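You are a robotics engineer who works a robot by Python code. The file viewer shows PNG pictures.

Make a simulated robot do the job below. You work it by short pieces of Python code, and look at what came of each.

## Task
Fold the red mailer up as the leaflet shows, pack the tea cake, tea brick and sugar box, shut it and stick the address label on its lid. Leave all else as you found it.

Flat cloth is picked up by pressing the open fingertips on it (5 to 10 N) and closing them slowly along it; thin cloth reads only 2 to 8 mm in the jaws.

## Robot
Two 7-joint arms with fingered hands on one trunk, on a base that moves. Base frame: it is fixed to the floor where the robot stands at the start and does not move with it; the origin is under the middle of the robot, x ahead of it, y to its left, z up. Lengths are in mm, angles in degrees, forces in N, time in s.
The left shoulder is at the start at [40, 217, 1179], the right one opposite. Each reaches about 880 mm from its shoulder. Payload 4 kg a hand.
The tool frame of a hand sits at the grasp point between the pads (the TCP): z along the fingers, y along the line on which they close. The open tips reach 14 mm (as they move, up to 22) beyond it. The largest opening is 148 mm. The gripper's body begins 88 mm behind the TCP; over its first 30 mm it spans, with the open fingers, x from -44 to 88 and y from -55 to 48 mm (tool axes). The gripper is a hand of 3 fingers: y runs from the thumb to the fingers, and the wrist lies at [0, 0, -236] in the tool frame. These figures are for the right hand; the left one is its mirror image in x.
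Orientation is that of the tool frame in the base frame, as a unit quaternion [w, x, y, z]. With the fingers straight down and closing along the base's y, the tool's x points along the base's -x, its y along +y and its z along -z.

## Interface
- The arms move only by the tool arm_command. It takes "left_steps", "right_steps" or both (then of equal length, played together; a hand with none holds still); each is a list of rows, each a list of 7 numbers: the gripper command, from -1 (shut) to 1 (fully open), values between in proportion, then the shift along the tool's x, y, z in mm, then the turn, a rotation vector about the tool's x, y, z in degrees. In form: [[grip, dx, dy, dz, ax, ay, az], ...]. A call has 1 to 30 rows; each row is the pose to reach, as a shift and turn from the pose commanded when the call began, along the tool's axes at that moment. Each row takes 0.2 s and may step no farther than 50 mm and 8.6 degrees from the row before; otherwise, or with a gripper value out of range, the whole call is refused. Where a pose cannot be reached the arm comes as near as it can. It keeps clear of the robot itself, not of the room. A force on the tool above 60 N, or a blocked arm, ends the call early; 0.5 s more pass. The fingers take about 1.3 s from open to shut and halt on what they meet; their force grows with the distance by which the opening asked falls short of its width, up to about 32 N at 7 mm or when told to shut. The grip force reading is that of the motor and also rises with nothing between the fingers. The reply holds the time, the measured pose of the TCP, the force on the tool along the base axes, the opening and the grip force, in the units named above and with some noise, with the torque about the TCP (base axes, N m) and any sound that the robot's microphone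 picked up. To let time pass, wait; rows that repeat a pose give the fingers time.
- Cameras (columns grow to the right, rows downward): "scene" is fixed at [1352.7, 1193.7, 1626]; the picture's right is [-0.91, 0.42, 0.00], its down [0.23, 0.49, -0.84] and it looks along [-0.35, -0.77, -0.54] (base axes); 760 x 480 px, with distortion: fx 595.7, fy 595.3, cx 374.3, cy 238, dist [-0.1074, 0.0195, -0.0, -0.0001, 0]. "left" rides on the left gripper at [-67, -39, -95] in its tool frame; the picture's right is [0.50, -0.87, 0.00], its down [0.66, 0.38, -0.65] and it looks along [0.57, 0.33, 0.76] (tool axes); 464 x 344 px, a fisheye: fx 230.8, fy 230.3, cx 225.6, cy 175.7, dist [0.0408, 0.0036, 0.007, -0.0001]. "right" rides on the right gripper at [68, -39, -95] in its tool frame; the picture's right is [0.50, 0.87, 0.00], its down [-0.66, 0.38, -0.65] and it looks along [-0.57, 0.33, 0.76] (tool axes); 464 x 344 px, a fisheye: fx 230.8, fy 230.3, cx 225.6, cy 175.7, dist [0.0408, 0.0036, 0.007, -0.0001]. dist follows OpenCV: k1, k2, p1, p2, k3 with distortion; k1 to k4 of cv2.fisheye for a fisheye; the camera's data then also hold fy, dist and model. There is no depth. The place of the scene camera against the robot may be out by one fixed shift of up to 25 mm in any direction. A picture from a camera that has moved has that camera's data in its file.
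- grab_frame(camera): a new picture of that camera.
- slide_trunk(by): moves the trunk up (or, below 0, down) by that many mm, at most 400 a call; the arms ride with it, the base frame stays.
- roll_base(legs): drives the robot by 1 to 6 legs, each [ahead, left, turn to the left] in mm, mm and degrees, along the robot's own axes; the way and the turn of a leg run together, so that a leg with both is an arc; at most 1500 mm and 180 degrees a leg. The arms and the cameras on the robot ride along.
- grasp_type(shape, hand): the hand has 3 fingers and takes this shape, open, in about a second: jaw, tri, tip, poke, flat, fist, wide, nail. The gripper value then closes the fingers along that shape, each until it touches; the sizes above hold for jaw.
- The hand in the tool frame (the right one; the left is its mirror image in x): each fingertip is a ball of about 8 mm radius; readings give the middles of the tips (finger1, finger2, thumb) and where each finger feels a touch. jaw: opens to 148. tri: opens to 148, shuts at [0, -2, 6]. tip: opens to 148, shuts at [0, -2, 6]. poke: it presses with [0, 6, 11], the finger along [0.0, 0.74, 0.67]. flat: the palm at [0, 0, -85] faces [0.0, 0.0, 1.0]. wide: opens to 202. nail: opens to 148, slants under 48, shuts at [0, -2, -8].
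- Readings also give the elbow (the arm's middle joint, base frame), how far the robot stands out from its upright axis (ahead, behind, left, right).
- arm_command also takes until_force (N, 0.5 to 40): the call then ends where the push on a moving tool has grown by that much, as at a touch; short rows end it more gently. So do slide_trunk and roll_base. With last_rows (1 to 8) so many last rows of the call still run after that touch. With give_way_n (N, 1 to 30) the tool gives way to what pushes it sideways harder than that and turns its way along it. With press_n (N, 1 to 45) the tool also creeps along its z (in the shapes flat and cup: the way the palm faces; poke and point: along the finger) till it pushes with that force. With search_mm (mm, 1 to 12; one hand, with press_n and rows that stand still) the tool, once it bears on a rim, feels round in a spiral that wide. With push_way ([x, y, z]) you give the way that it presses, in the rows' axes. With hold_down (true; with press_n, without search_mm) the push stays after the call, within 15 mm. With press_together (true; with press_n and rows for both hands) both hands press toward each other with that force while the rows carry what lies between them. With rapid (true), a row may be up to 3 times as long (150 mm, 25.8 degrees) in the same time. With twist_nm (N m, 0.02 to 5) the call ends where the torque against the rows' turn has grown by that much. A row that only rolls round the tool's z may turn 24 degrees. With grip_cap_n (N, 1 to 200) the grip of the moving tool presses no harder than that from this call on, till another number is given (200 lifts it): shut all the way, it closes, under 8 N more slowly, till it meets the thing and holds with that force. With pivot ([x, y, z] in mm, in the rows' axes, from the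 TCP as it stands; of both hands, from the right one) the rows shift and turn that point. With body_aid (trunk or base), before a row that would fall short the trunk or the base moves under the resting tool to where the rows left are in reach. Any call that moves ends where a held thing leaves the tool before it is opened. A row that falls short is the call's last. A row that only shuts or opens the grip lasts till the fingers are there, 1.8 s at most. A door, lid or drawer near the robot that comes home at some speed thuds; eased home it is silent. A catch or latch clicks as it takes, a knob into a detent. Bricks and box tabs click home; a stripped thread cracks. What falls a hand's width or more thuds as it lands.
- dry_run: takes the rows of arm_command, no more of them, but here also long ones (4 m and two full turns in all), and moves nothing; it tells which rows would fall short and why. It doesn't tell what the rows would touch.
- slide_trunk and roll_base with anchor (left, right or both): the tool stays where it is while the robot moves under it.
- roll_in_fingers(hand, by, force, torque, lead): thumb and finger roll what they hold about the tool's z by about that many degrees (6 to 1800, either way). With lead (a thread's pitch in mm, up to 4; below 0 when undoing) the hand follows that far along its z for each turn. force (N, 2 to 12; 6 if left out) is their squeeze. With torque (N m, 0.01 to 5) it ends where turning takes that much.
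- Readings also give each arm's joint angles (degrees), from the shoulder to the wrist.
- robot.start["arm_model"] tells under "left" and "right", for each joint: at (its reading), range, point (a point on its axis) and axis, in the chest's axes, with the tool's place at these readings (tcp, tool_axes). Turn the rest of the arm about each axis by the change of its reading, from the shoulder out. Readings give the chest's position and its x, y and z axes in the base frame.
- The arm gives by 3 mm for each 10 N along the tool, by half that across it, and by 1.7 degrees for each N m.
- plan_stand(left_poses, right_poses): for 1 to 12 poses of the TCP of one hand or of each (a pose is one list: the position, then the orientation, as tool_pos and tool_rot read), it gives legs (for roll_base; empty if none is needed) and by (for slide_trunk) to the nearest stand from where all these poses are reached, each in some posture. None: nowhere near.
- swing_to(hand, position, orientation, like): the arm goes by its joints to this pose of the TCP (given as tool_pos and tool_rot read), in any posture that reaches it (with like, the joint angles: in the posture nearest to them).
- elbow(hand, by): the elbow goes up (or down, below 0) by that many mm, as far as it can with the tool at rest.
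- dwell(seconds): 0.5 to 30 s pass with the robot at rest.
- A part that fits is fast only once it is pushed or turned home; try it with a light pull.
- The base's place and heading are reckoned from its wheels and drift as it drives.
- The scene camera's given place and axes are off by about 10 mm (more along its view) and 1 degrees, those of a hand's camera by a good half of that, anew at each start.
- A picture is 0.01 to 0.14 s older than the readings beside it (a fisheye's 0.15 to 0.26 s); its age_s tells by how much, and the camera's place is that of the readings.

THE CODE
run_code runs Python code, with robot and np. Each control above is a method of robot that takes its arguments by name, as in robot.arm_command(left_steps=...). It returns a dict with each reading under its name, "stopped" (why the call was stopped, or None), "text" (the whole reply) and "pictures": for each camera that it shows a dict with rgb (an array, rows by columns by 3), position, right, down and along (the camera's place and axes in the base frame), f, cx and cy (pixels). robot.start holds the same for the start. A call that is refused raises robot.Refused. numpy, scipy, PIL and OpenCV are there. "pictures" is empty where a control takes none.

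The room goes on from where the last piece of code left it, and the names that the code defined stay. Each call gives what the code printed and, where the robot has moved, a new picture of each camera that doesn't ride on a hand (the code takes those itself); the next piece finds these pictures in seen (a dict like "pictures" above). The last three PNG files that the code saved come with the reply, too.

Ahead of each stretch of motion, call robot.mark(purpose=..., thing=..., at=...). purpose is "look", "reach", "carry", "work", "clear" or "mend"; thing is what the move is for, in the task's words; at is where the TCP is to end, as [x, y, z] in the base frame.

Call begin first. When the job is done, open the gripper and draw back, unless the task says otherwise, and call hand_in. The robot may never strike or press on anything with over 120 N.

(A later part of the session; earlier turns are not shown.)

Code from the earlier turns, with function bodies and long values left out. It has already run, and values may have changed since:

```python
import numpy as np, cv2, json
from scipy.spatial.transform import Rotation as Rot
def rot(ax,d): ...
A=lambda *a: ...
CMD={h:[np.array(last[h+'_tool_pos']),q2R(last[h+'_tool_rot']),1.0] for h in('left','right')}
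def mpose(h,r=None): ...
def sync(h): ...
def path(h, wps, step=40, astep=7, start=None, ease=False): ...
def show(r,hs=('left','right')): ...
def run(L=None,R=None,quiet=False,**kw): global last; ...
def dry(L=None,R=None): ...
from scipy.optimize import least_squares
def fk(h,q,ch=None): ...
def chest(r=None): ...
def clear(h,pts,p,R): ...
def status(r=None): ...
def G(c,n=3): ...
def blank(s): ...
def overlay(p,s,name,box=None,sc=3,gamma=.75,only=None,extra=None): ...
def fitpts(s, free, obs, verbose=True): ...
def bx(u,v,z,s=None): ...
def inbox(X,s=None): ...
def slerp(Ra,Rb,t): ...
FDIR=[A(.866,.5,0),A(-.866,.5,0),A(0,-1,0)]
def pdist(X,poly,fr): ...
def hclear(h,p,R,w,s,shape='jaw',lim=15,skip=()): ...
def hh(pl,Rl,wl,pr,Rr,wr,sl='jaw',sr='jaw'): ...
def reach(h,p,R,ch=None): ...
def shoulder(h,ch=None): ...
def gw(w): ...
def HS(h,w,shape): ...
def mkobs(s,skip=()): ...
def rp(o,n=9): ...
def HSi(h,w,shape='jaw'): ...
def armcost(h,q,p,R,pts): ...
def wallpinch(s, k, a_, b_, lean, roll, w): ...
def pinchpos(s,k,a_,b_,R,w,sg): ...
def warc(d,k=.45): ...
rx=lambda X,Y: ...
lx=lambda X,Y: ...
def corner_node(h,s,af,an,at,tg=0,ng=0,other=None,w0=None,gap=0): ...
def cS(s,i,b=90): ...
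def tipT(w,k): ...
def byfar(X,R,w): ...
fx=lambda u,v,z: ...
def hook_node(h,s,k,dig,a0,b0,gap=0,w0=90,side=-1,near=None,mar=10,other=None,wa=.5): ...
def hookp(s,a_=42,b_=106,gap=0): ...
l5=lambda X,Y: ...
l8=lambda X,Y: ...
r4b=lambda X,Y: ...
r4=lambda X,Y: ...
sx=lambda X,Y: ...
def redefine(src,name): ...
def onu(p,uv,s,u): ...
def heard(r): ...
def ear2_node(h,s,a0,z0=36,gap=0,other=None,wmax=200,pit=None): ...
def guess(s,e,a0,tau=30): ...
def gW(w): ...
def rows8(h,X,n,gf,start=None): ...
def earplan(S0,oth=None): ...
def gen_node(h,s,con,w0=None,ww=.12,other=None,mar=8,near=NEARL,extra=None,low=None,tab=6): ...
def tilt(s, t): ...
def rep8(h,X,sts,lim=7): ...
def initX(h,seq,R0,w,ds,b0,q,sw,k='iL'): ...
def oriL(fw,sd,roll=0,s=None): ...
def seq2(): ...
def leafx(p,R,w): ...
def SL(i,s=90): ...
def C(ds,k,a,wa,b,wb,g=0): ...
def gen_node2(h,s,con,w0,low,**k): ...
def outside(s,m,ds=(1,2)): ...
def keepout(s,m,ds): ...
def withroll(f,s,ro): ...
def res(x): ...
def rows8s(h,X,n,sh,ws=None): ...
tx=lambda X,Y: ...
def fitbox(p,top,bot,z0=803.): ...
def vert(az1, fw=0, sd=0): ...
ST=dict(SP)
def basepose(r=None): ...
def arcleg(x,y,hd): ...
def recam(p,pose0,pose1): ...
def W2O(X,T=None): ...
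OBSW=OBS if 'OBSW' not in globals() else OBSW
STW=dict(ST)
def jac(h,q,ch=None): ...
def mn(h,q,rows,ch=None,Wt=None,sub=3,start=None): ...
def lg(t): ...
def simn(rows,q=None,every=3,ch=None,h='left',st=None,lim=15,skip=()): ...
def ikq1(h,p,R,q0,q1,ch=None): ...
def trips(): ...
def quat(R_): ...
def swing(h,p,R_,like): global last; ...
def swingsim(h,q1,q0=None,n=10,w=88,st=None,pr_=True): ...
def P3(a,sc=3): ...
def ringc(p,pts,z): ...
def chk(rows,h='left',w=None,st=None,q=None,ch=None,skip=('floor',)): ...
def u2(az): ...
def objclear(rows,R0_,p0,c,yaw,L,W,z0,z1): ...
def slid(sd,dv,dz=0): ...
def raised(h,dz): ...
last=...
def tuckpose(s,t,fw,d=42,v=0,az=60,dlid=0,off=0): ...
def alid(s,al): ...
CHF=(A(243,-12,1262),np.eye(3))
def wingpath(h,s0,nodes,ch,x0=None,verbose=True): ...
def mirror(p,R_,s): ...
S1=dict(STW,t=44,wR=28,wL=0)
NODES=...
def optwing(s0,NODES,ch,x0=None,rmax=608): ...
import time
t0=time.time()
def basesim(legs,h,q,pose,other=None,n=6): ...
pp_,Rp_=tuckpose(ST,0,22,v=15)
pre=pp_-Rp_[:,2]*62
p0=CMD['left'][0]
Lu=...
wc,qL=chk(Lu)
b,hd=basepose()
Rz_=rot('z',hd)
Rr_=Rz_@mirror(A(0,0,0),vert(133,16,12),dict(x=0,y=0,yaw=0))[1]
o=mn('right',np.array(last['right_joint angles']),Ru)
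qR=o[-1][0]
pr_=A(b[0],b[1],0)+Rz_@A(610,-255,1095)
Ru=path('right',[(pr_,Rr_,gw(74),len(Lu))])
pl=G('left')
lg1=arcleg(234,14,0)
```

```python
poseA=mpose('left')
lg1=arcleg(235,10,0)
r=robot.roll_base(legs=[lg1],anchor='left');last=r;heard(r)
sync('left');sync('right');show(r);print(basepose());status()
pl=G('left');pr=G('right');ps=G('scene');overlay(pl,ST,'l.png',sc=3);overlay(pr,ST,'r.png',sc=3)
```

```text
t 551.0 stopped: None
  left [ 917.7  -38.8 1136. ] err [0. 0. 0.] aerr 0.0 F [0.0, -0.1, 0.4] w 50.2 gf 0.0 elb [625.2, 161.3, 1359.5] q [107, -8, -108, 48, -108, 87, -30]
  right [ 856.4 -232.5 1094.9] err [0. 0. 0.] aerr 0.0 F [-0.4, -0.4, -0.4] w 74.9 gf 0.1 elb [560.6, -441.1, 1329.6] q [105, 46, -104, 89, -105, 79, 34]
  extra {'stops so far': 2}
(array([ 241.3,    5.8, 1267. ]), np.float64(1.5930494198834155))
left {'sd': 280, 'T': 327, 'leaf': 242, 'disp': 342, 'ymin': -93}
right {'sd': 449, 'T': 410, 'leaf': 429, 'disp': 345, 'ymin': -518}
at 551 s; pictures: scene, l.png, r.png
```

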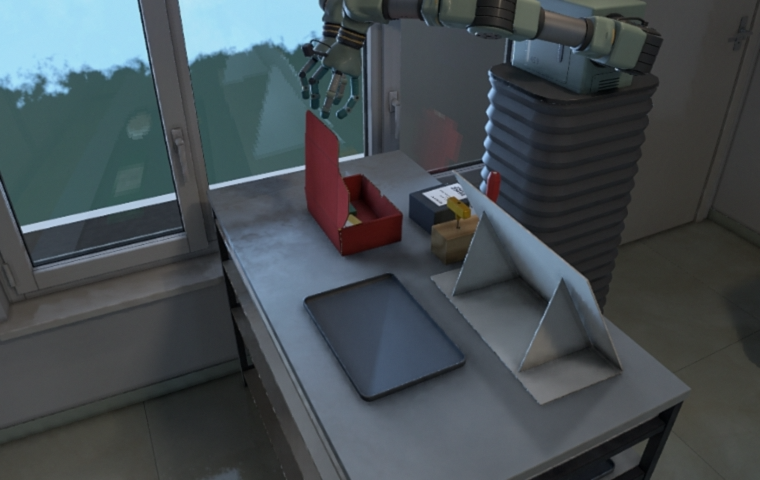

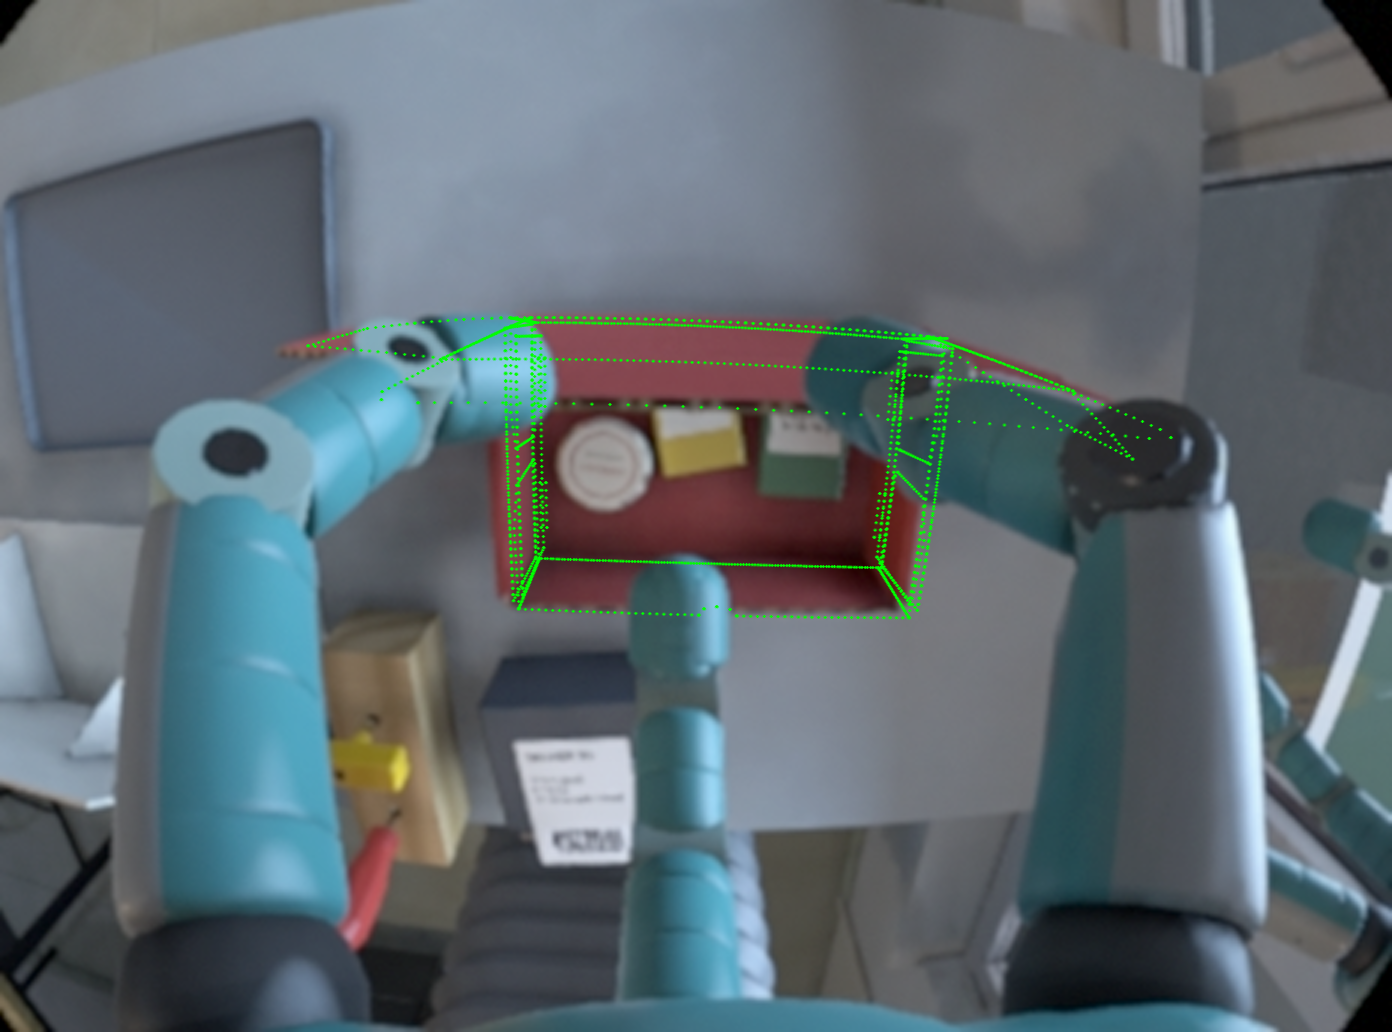

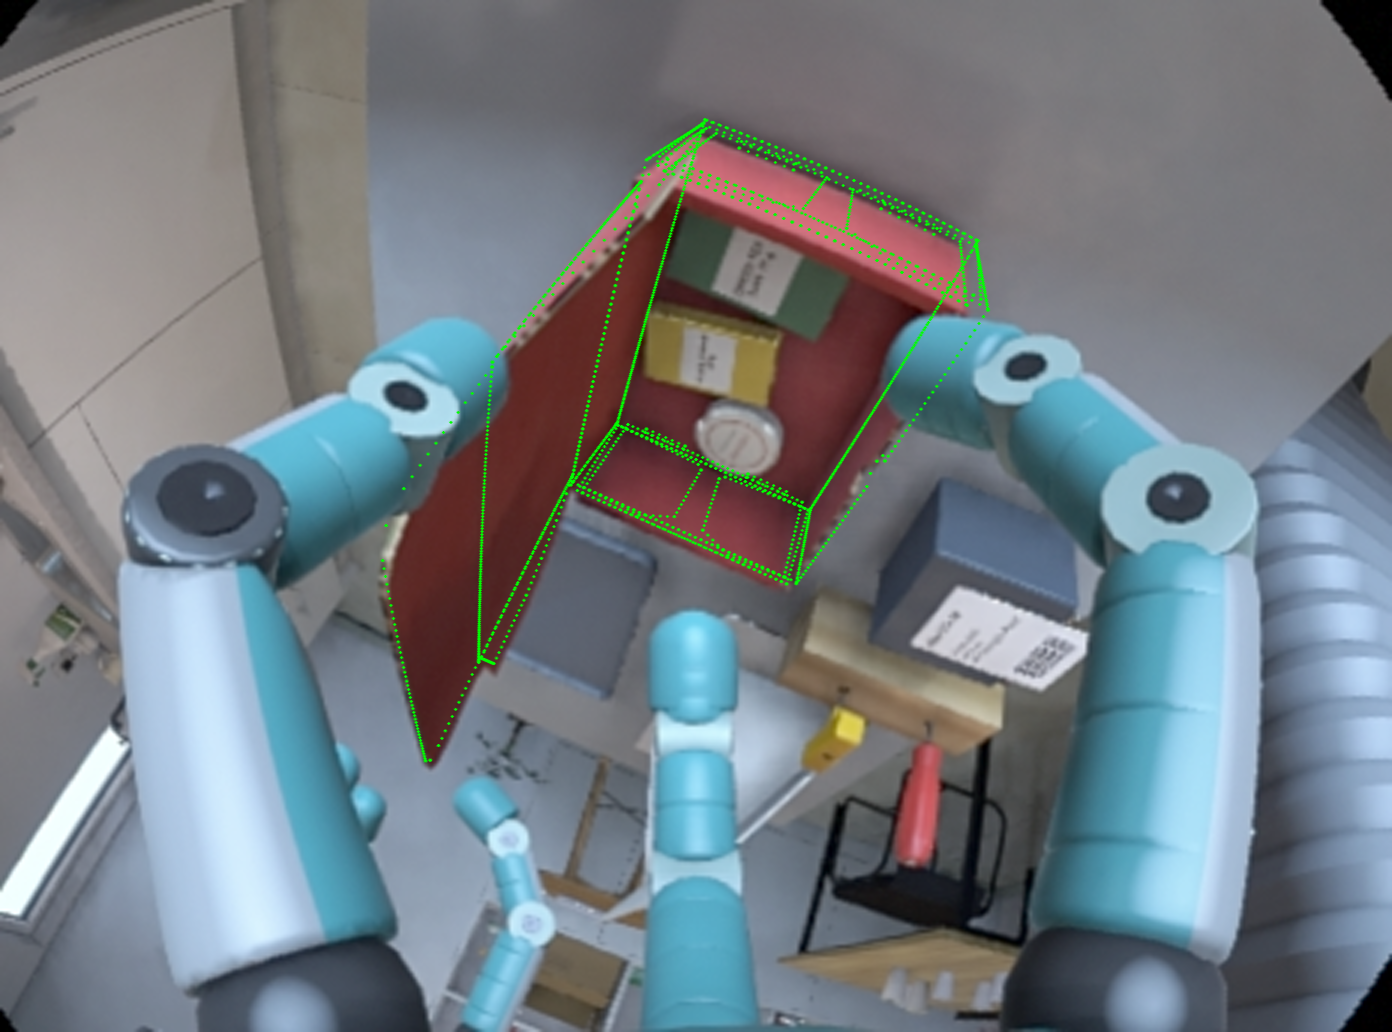

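```python
obs=[(pr,'floor',3,P3((705,139))),(pr,'f',('e',7),P3((880,425))) ,(pr,'t',('e',3),P3((405,680))),(pr,'t',('e',3),P3((390,600))),(pr,'sR',('e',3),P3((800,175))),(pr,'sR',('e',3),P3((880,215))),(pr,'sR',('e',3),P3((940,243)))]
print(blank(ST)[0]['sR'].round(),blank(ST)[0]['f'].round(),blank(ST)[0]['t'].round())
ST2=dict(ST,x=857,y=-60.5,yaw=.8,lid=8)
overlay(pr,ST2,'r.png',box=(110,30,350,270),sc=5,only=('floor','f','b','sL','sR','lid','wL','wR','t'));overlay(pl,ST2,'l.png',box=(80,90,400,220),sc=4,only=('floor','f','b','sL','sR','lid','wL','wR','t'))
```

```text
[[ 777. -194.  802.]
 [ 777. -196.  877.]
 [ 937. -196.  877.]
 [ 937. -195.  802.]] [[ 776. -192.  802.]
 [ 771. -192.  876.]
 [ 771.  -83.  876.]
 [ 772.  -79.  868.]
 [ 772.  -71.  865.]
 [ 772.  -63.  868.]
 [ 771.  -60.  876.]
 [ 771.   49.  876.]
 [ 776.   49.  802.]] [[ 932. -179. 1030.]
 [ 928. -179. 1084.]
 [ 927. -175. 1094.]
 [ 927. -164. 1098.]
 [ 928.   20. 1098.]
 [ 928.   31. 1094.]
 [ 929.   35. 1084.]
 [ 932.   35. 1030.]]
at 551 s; pictures: r.png, l.png
```

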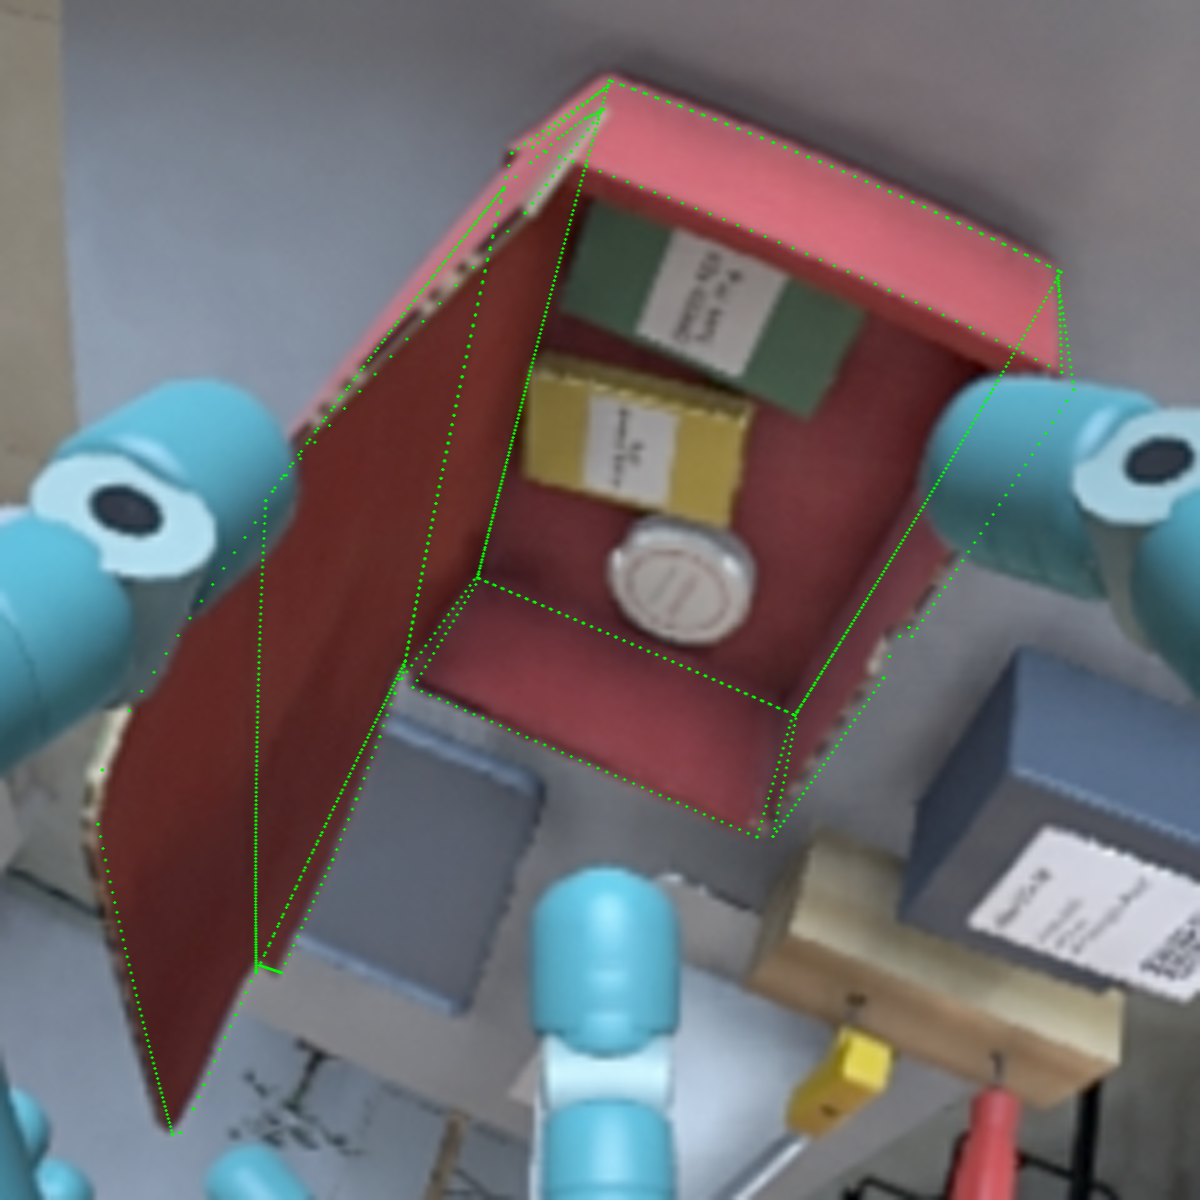

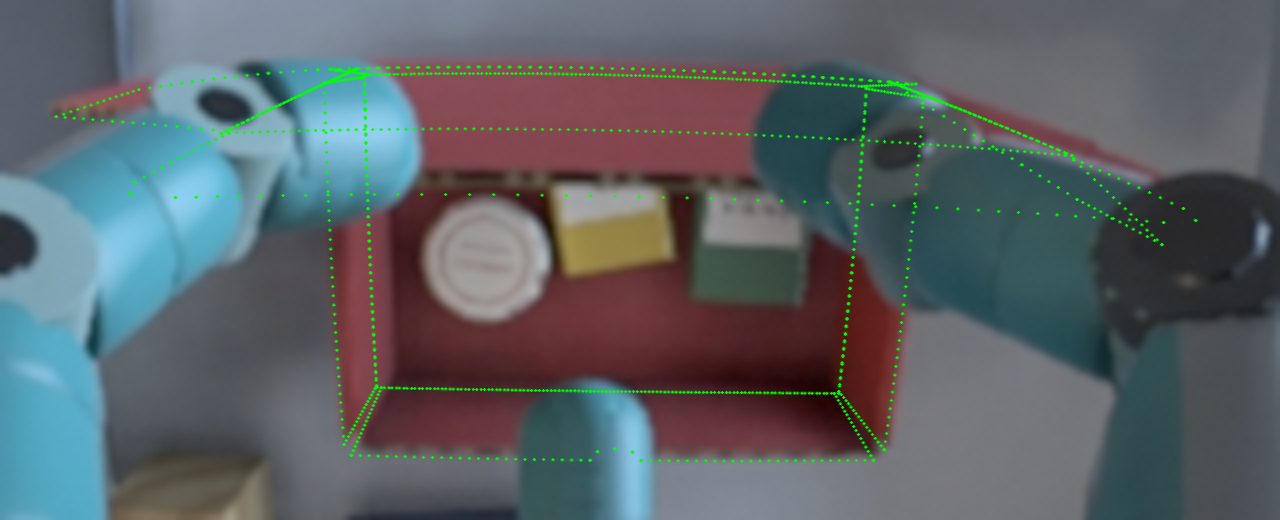

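```python
def PX(a,o,sc): return (A(*a)+.5)/sc-.5+A(*o)
R5=lambda a:PX(a,(110,30),5);L4=lambda a:PX(a,(80,90),4)
obs=[(pr,'floor',3,R5((610,81))),(pr,'floor',0,R5((1060,271))),(pr,'b',1,R5((514,153))),(pr,'f',('e',1),R5((940,573))),(pr,'f',('e',6),R5((828,746))),(pr,'sL',('e',1),R5((600,762))),
 (pr,'t',('e',3),R5((105,900))),(pr,'t',('e',3),R5((135,1020))),(pr,'wR',4,R5((604,111))),(pr,'wR',5,R5((533,217))),
 (pl,'t',('e',3),L4((440,185))),(pl,'t',('e',3),L4((740,189))),(pl,'wL',5,L4((51,114))),(pl,'f',('e',6),L4((400,449))),(pl,'f',('e',1),L4((800,453)))]
ST=fitpts(ST2,['x','y','yaw','lid','t','wL','wR','f'],obs)
OBS=OBSW
pp_,Rp_=tuckpose(ST,ST['t'],22,v=15)
Lt=path('left',[(pp_-Rp_[:,2]*30,Rp_,gw(46)),(pp_,Rp_,gw(40),2)]);wc,q=chk(Lt)
Lf=path('left',[(*tuckpose(ST,t,fw,v=15),-1) for t,fw in((8,29),(16,37),(24,45),(34,53),(48,61),(62,69),(76,76),(88,82))],start=Lt[-1],astep=8.4)
wc,q=chk(Lf,q=q,skip=('floor','t'));print(Lf[-1][0],[hh(p,R_,8,*mpose('right'),75) for p,R_,g in Lf[::3]])
```

```text
{'x': 856.1, 'y': -60.3, 'yaw': 1.1, 'lid': 8.6, 't': -4.4, 'wL': -5.4, 'wR': 28.1, 'f': 89.5} res [-0.2  0.2  0.3  0.1 -0.5  0.4  0.1 -0.3  1.3  0.1  0.3  0.4  0.1 -0.2 -0.2 -0.  -0.1  0.8 -0.   0.3 -0.1]
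3 rows {'t': (1, 1), 'jl': (12, 2), 'reach': (6, 2)} end q [99, -11, -109, 41, -109, 82, -32] [ 630.  138. 1316.]
8 rows {'jl': (-26, 7), 'reach': (38, 0)} end q [98, -16, -144, 90, -191, 104, 53] [ 627.  114. 1290.]
[ 880.   -44.9 1032.1] [(90, 'palm', 'f1.0'), (81, 'palm', 'f1.0'), (91, 'f2.0', 'tip1')]
at 551 s; pictures: none, as the robot has not moved
```

```python
def tuckpose2(s,t,fw,dlid=0,sw=0,d=42,v=15):
    s=dict(s,t=t,lid=s['lid']+dlid);o,a,b,n=blank(s)[1]['t'];R_=Rot.from_rotvec(n*np.radians(sw)).as_matrix()@rot('z',s['yaw'])@vert(60,fw)
    return o+a*d+b*v-n*1.1-R_@(A(0,0,6.2)+3*FDIR[0]),R_
for sw,v in((0,15),(20,15),(-20,15),(0,50)):
    p1,R1_=tuckpose2(ST,ST['t'],24,sw=0,v=v)
    Lt=path('left',[(p1-R1_[:,2]*30,R1_,gw(46)),(p1,R1_,gw(40),2)]);print(sw,v);wc,q=chk(Lt)
    SCH=((6,30,1.5),(16,36,2),(26,42,0),(38,47,-3),(52,52,-6),(66,57,-9),(78,61,-11),(88,64,-13))
    Lf=path('left',[(*tuckpose2(ST,t,fw,dl,sw*i/7,v=v),-1) for i,(t,fw,dl) in enumerate(SCH)],start=Lt[-1],astep=8.4)
    wc,q=chk(Lf,q=q,skip=('floor','t'));print('   wrist',(Lf[-1][0]-236*Lf[-1][1][:,2]).round())
```

```text
0 15
3 rows {'t': (1, 0), 'jl': (13, 2), 'reach': (13, 2)} end q [100, -9, -109, 45, -111, 80, -27] [ 632.  147. 1319.]
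8 rows {'jl': (-6, 7), 'lid': (1, 7)} end q [99, -6, -128, 84, -170, 80, 39] [ 638.  169. 1308.]
   wrist [ 705.  -48. 1146.]
20 15
3 rows {'t': (1, 0), 'jl': (13, 2), 'reach': (13, 2)} end q [100, -9, -109, 45, -111, 80, -27] [ 632.  147. 1319.]
8 rows {'jl': (-18, 7), 'lid': (1, 7)} end q [93, 9, -119, 91, -182, 61, 35] [ 641.  266. 1274.]
   wrist [ 717.   31. 1143.]
-20 15
3 rows {'t': (1, 0), 'jl': (13, 2), 'reach': (13, 2)} end q [100, -9, -109, 45, -111, 80, -27] [ 632.  147. 1319.]
8 rows {'jl': (2, 7), 'lid': (1, 7)} end q [98, -21, -134, 64, -153, 91, 33] [ 615.   82. 1295.]
   wrist [ 720. -127. 1143.]
0 50
4 rows {'t': (1, 1), 'jl': (18, 0), 'reach': (26, 0)} end q [101, -3, -109, 54, -112, 79, -24] [ 637.  186. 1327.]
8 rows {'jl': (-10, 7), 'lid': (1, 7)} end q [99, 0, -127, 89, -174, 82, 38] [ 641.  205. 1307.]
   wrist [ 704.  -13. 1146.]
at 551 s; pictures: none, as the robot has not moved
```

```python
NODES=[(-4,85,56,72,(8,22),12,14,125),(13,83,55,73,(8,22),12,14,133),(30,80,54,75,(12,24),13,14,143),(45,79,52,77,(14,26),14,14,153),(60,79,50,79,(12,24),15,14,162),(78,78,47,82,(6,14),17,14,172),
       (94,74,45,85,(0,0),20,14,181),(97,64,44,87,(0,0),27,14,182),(97,53,43,89,(0,0),35,14,182),(95,42,42,91,(0,0),42,14,182)]
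def mirch(s):
    c,Rc_=chest();Rz=rot('z',s['yaw']);M=Rz@np.diag([1,-1,1.])@Rz.T;o=A(s['x'],s['y'],0);return o+M@(c-o),M@Rc_@np.diag([1,-1,1.])
S1=dict(ST,t=42)
print(shoulder('left'),shoulder('right'),shoulder('left',mirch(S1)))
PL_,SL_,xl=optwing(S1,NODES,chest(),rmax=612)
NR=[(20,85,55,74,(8,22),12,14,137)]+[(28,82)+NODES[2][2:]]+[(36,80,53,76,(12,24),13,14,147),(47,79)+NODES[3][2:]]+NODES[4:]
PRm,SR_,xr=optwing(S1,NR,mirch(S1),rmax=612)
PR_=[(*mirror(p,R_,S1),w) for p,R_,w in PRm]
```

```text
[ 277.1  222.4 1268.5] [ 289.1 -210.5 1267.2] [ 283.8   65.8 1267.6]
(-4, 85) [127. 145. 990.] w75 fw24 sd26 A s120 v102 g29 B d60 s79 g10 613 {'lid': (12, 'f0.1'), 'wL': (0, 'f1.1'), 't': (12, 'f0.0')}
(13, 83) [111. 148. 984.] w75 fw20 sd25 A s117 v104 g22 B d55 s78 g7 613 {'lid': (11, 'f0.1'), 'wL': (0, 'f1.1'), 't': (11, 'f0.1')}
(30, 80) [ 92. 147. 976.] w75 fw16 sd25 A s110 v103 g16 B d53 s78 g2 612 {'lid': (11, 'f0.1'), 'wL': (0, 'f1.1'), 't': (11, 'f0.1')}
(45, 79) [ 82. 144. 969.] w74 fw13 sd25 A s104 v101 g14 B d51 s77 g1 612 {'wL': (1, 'tip1')}
(60, 79) [ 76. 136. 967.] w73 fw12 sd23 A s102 v95 g11 B d48 s80 g0 612 {'lid': (11, 'tip0'), 'wL': (0, 'tip1')}
(78, 78) [ 67. 125. 966.] w72 fw10 sd21 A s100 v85 g7 B d46 s84 g-0 612 {'lid': (7, 'tip0'), 'wL': (0, 'tip1'), 't': (12, 'f0.0')}
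(94, 74) [ 55. 112. 964.] w70 fw9 sd19 A s98 v73 g1 B d49 s90 g0 608 {'lid': (1, 'tip0'), 'wL': (0, 'tip1'), 't': (11, 'palm')}
(97, 64) [ 42. 108. 956.] w69 fw15 sd18 A s94 v68 g0 B d47 s90 g0 575 {'lid': (0, 'tip0'), 'wL': (0, 'tip1'), 't': (12, 'palm')}
(97, 53) [ 30. 108. 945.] w69 fw23 sd17 A s90 v67 g0 B d45 s89 g-0 539 {'lid': (0, 'tip0'), 'wL': (0, 'tip1')}
(95, 42) [ 18. 109. 932.] w68 fw29 sd17 A s88 v69 g0 B d45 s91 g-0 512 {'lid': (0, 'tip0'), 'wL': (0, 'tip1')}
(20, 85) [110. 149. 985.] w78 fw20 sd21 A s117 v104 g22 B d56 s81 g7 613 {'lid': (11, 'f0.1'), 'wL': (0, 'f1.1'), 't': (11, 'f0.1')}
(28, 82) [ 98. 149. 979.] w78 fw18 sd23 A s112 v103 g19 B d54 s78 g4 612 {'lid': (11, 'f0.1'), 'wL': (0, 'f1.1'), 't': (11, 'f0.1')}
(36, 80) [ 88. 146. 976.] w77 fw15 sd24 A s110 v102 g15 B d54 s80 g1 613 {'lid': (11, 'f0.1'), 'wL': (0, 'f1.1'), 't': (11, 'f0.1')}
(47, 79) [ 81. 143. 969.] w76 fw14 sd24 A s105 v99 g13 B d51 s78 g1 612 {'wL': (1, 'tip1')}
(60, 79) [ 76. 136. 968.] w75 fw12 sd22 A s102 v93 g12 B d48 s81 g0 612 {'lid': (12, 'tip0'), 'wL': (0, 'tip1')}
(78, 78) [ 68. 123. 965.] w74 fw9 sd20 A s98 v82 g7 B d46 s83 g-0 611 {'lid': (7, 'tip0'), 'wL': (0, 'tip1'), 't': (12, 'f0.0')}
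(94, 74) [ 55. 111. 965.] w72 fw8 sd19 A s98 v69 g1 B d49 s90 g0 601 {'lid': (1, 'tip0'), 'wL': (0, 'tip1'), 't': (11, 'palm')}
(97, 64) [ 43. 107. 956.] w71 fw14 sd17 A s94 v65 g0 B d46 s90 g0 565 {'lid': (0, 'tip0'), 'wL': (0, 'tip1'), 't': (12, 'palm')}
(97, 53) [ 31. 106. 945.] w71 fw22 sd16 A s90 v64 g0 B d45 s89 g-0 527 {'lid': (0, 'tip0'), 'wL': (0, 'tip1')}
(95, 42) [ 19. 107. 933.] w71 fw28 sd17 A s89 v66 g0 B d45 s91 g-0 500 {'lid': (0, 'tip0'), 'wL': (0, 'tip1')}
at 551 s; pictures: none, as the robot has not moved
```

```python
p1,R1_=tuckpose2(ST,ST['t']+1,24,v=25)
Lt=path('left',[(p1-R1_[:,2]*32+A(3,0,0),R1_,gw(46)),(p1-R1_[:,2]*10,R1_,gw(42)),(p1,R1_,gw(36)),(None,None,-1,1),(None,None,None,1),(None,None,None,1)])
chk(Lt[:3])
r=run(L=Lt,grip_cap_n=18)
F0=r.get('left_mean force');print(r['left_fingertips'],r['left_wrist_torque'])
pr=G('right');overlay(pr,ST,'r.png',sc=2,only=('lid','t','wR'))
SCH=((6,30,1.5),(16,36,2),(26,42,0),(38,47,-3),(51,51,-6),(64,55,-9),(76,58,-11),(86,61,-13))
Lf=path('left',[(*tuckpose2(ST,t,fw,dl,-13*i/7,v=25),-1) for i,(t,fw,dl) in enumerate(SCH)],astep=8.4)
chk(Lf,skip=('floor','t','lid'));dry(L=Lf);print([hh(p,R_,8,*mpose('right'),75) for p,R_,g in Lf[::2]+Lf[-1:]])
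```

```text
3 rows {'t': (1, 1), 'jl': (15, 2), 'reach': (18, 2)} end q [100, -7, -109, 48, -111, 80, -26] [ 634.  159. 1323.]
t 554.1 stopped: None
  left [ 927.6  -32.1 1078.5] err [0.1 1.9 0.2] aerr 0.2 F [0.4, -1.4, 0.6] w 18.2 gf 17.7 elb [631.9, 170.3, 1327.4] q [101, -6, -110, 51, -112, 80, -24]
  extra {'left_mean force': [-0.66, -0.43, 0.21], 'left_touch': [[-2.3, 1.1, -0.3], [5.0, 1.1, 4.3], [1.4, -6.1, 1.4]], 'right_mean force': [-0.01, 0.05, -0.03], "left joints allow a turn about the tool's z of": [140.0, -210.0], 'stops so far': 2}
[[-6.0, 1.6, 1.1], [8.9, 4.0, 1.8], [0.0, -10.4, 1.7]] [-0.04, 0.06, 0.03]
8 rows {'jl': (7, 7)} end q [100, -13, -130, 74, -156, 87, 34] [ 628.  125. 1311.]
every row is in reach
left fingertips at the last pose, as now bent (base frame): [[919.0, -28.0, 1048.0], [914.0, -34.0, 1034.0], [923.0, -40.0, 1047.0]]
[(98, 'palm', 'f1.0'), (84, 'palm', 'f1.0'), (78, 'palm', 'f1.0'), (75, 'palm', 'f1.1'), (74, 'palm', 'f1.1')]
at 554 s; pictures: scene, r.png
```

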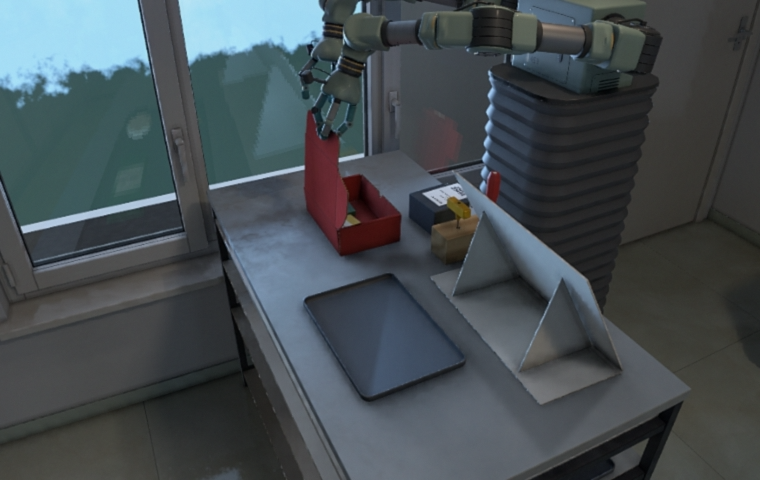

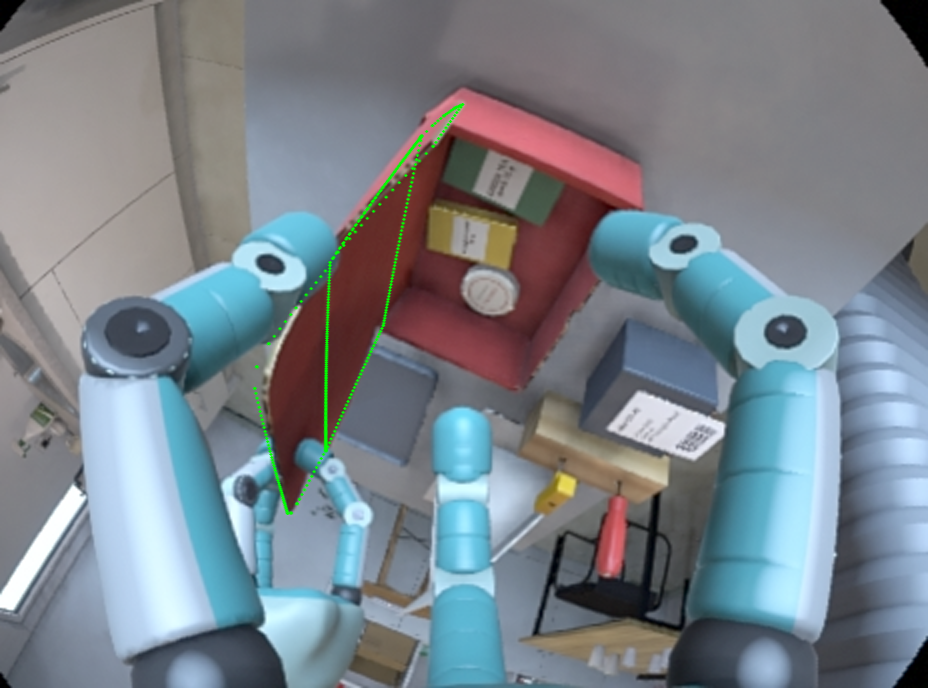

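```python
ps=G('scene');pr=G('right')
overlay(pr,ST,'r.png',box=(110,30,350,270),sc=5,only=('floor','f','b','sL','sR','lid','wL','wR','t'));overlay(ps,STW,'s.png',box=(280,90,420,270),sc=6,only=('lid','t','wL','wR','b','sL','f'))
print(mpose('right'),mpose('right',lg(551.0)))
```

```text
(array([ 856.5, -232.3, 1094.7]), array([[-0.2, -0.9,  0.3],
       [-0.9,  0.3,  0.2],
       [-0.3, -0.2, -0.9]])) (array([ 856.4, -232.5, 1094.9]), array([[-0.2, -0.9,  0.3],
       [-0.9,  0.3,  0.2],
       [-0.3, -0.2, -0.9]]))
at 554 s; pictures: r.png, s.png
```

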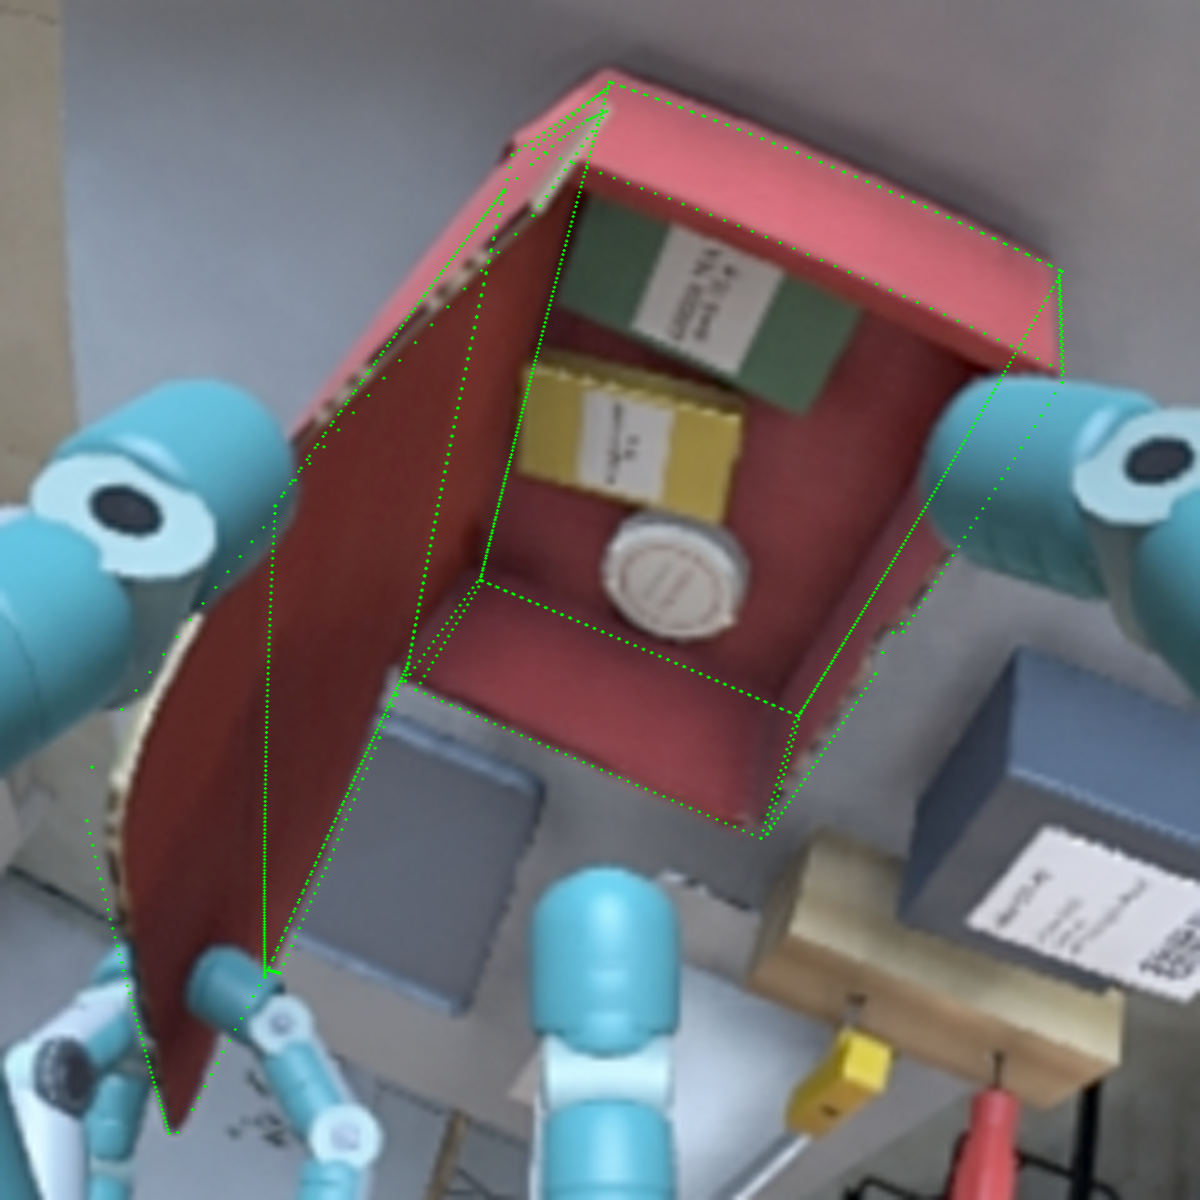

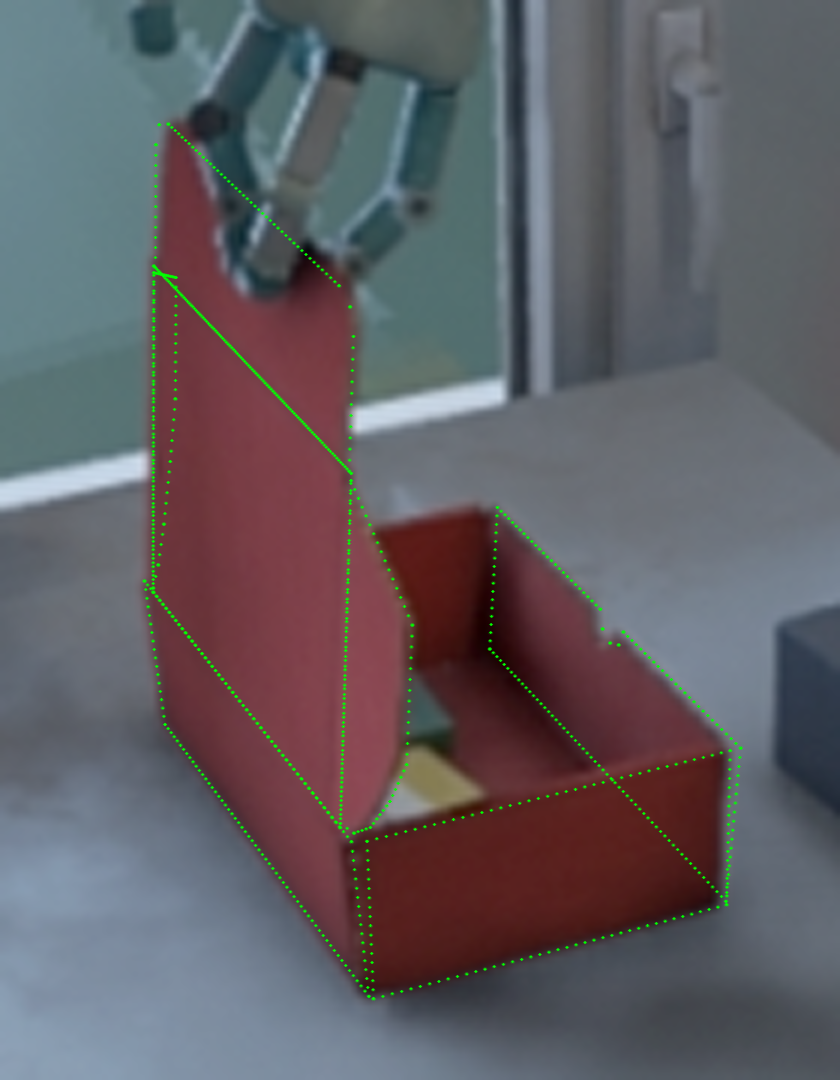

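```python
ST.update(x=858.3,y=-62.3,yaw=.5)
TP=A(0,0,1.6)+3*FDIR[0]*1+A(1,-1,0)
pm,Rm=mpose('left');X=pm+Rm@TP;s_=dict(ST,t=3);o,a,b,n=blank(s_)[1]['t'];print((X-o)@a,(X-o)@b,(X-o)@n);dT=(X-o)@a;vT=(X-o)@b
def tuckpose2(s,t,fw,dlid=0,sw=0):
    s=dict(s,t=t,lid=s['lid']+dlid);o,a,b,n=blank(s)[1]['t'];R_=Rot.from_rotvec(n*np.radians(sw)).as_matrix()@rot('z',s['yaw']+.5)@vert(60,fw)
    return o+a*dT+b*vT-n*1.1-R_@TP,R_
SCH=((9,30,.5),(17,36,1),(27,42,-1),(38,47,-3),(51,51,-6),(64,55,-9),(76,58,-11),(86,61,-13))
Lf=path('left',[(*tuckpose2(ST,t,fw,dl,-13*i/7),-1) for i,(t,fw,dl) in enumerate(SCH)],astep=8.4)
print([p.round().tolist() for p,R_,g in Lf],CMD['left'][0])
robot.mark(purpose='work',thing='tuck flap, folded in',at=Lf[-1][0].tolist())
r=run(L=Lf+[Lf[-1]]*3);print(r['left_wrist_torque'],r['left_fingertips'])
pr=G('right');ps=G('scene');s_=dict(ST,t=86,lid=ST['lid']-13)
overlay(pr,s_,'r.png',sc=2,only=('floor','f','b','sL','sR','lid','wL','wR','t'));overlay(ps,dict(STW,t=86,lid=-5,x=863,y=-60),'s.png',box=(270,90,420,270),sc=5,only=('lid','t','wL','wR','b','sL','f'))
```

```text
46.4299576023247 28.212920860561766 -1.852256524369671
[[920.0, -32.0, 1078.0], [912.0, -32.0, 1076.0], [911.0, -32.0, 1073.0], [910.0, -32.0, 1070.0], [912.0, -32.0, 1064.0], [915.0, -32.0, 1058.0], [916.0, -32.0, 1050.0], [919.0, -32.0, 1043.0]] [ 927.5  -34.  1078.3]
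t 556.5 stopped: None
  left [ 918.7  -30.3 1049.3] err [-0.6  2.   6.3] aerr 0.9 F [-2.8, -0.4, 8.5] w 18.6 gf 18.5 elb [627.9, 132.9, 1320.0] q [101, -13, -130, 76, -158, 88, 35]
  extra {'left_mean force': [-1.86, -0.49, 9.35], 'left_touch': [None, [4.3, -0.1, 0.1], [1.2, -6.2, 0.5]], 'right_mean force': [-0.24, -0.14, -0.19], "left joints allow a turn about the tool's z of": [220.0, -140.0], 'stops so far': 2}
[-0.04, -0.07, -0.05] [[-7.3, -0.2, 0.9], [7.8, 2.9, 2.1], [-0.7, -9.4, 0.7]]
at 556 s; pictures: scene, r.png, s.png
```

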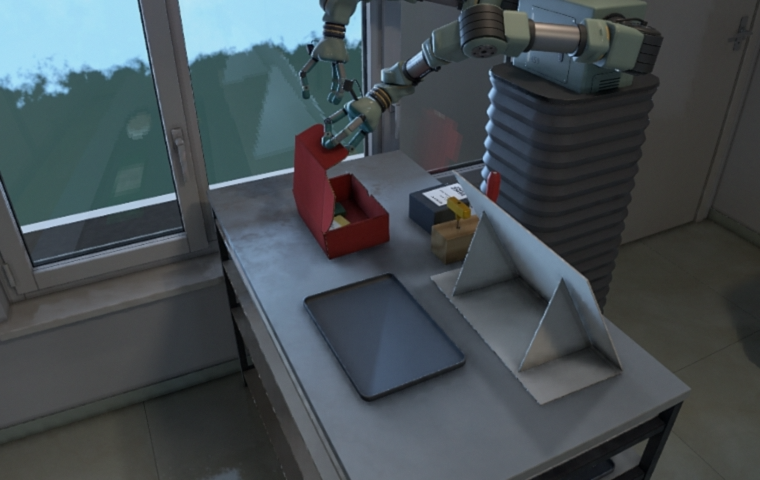

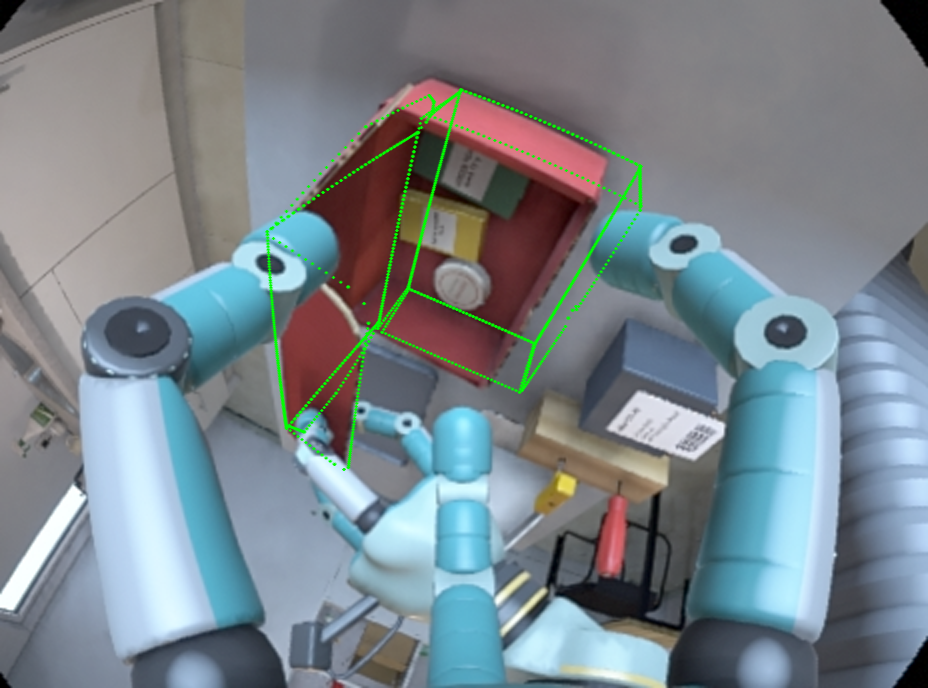

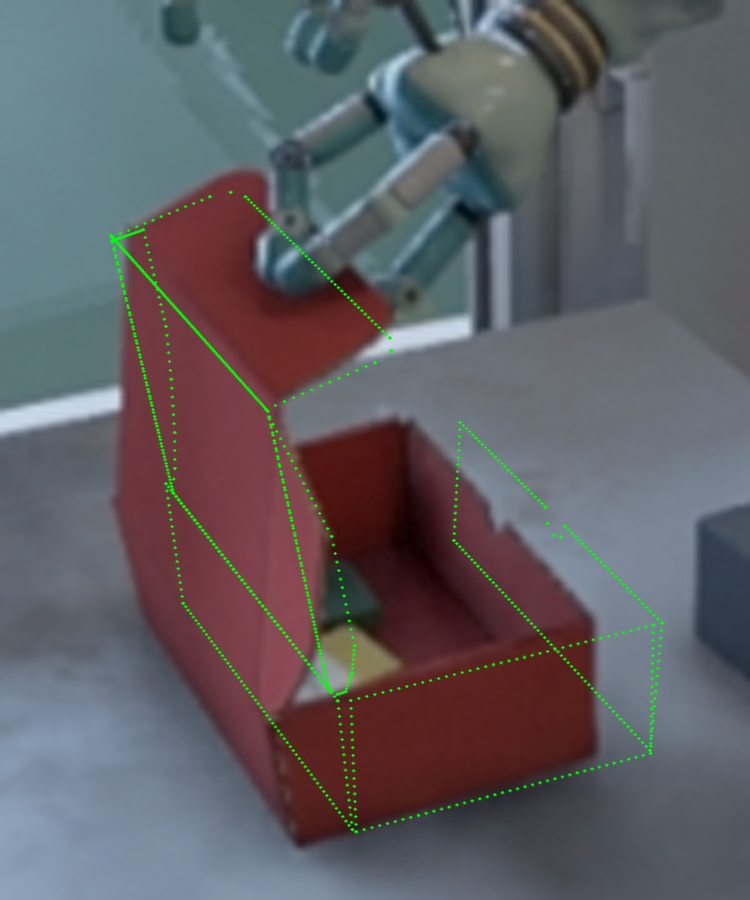

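```python
s_=dict(ST,x=891,y=-64,t=70,lid=10,pitch=3,z=806)
overlay(pr,s_,'r.png',box=(110,20,330,260),sc=5,only=('floor','f','b','sL','sR','lid','wL','wR','t'))
S5=lambda a:PX(a,(270,90),5)
obsS=[(ps,'floor',2,S5((298,843))),(ps,'floor',1,S5((597,752))),(ps,'floor',3,S5((140,600))),(ps,'b',1,S5((114,500))),(ps,'sL',1,S5((590,622))),(ps,'f',1,S5((408,419))),(ps,'lid',1,S5((127,228))),(ps,'lid',2,S5((278,400))),(ps,'t',('e',3),S5((330,260))),(ps,'t',('e',0),S5((200,185))),(ps,'t',('e',6),S5((340,358)))]
sw_=fitpts(dict(STW,x=893,t=70,lid=10,pitch=3,z=806),['x','y','yaw','pitch','z','lid','t','b'],obsS)
print(blank(sw_)[0]['floor'].round(1))
overlay(ps,sw_,'s.png',box=(270,90,420,270),sc=5,only=('lid','t','wL','wR','b','sL','f'))
```

```text
{'x': 886.2, 'y': -71.7, 'yaw': 0.1, 'pitch': 2.8, 'z': 800.7, 'lid': 12.0, 't': 60.5, 'b': 86.3} res [-0.3 -0.7  0.1 -0.5 -0.5  1.4 -0.1 -1.6  0.1  0.2  0.5 -0.1 -0.3  0.4 -0.4  0.9  1.3 -0.   0.4]
[[ 805.6 -194.9  804.6]
 [ 805.    51.1  804.6]
 [ 966.8   51.5  796.7]
 [ 967.4 -194.5  796.7]]
at 556 s; pictures: r.png, s.png
```

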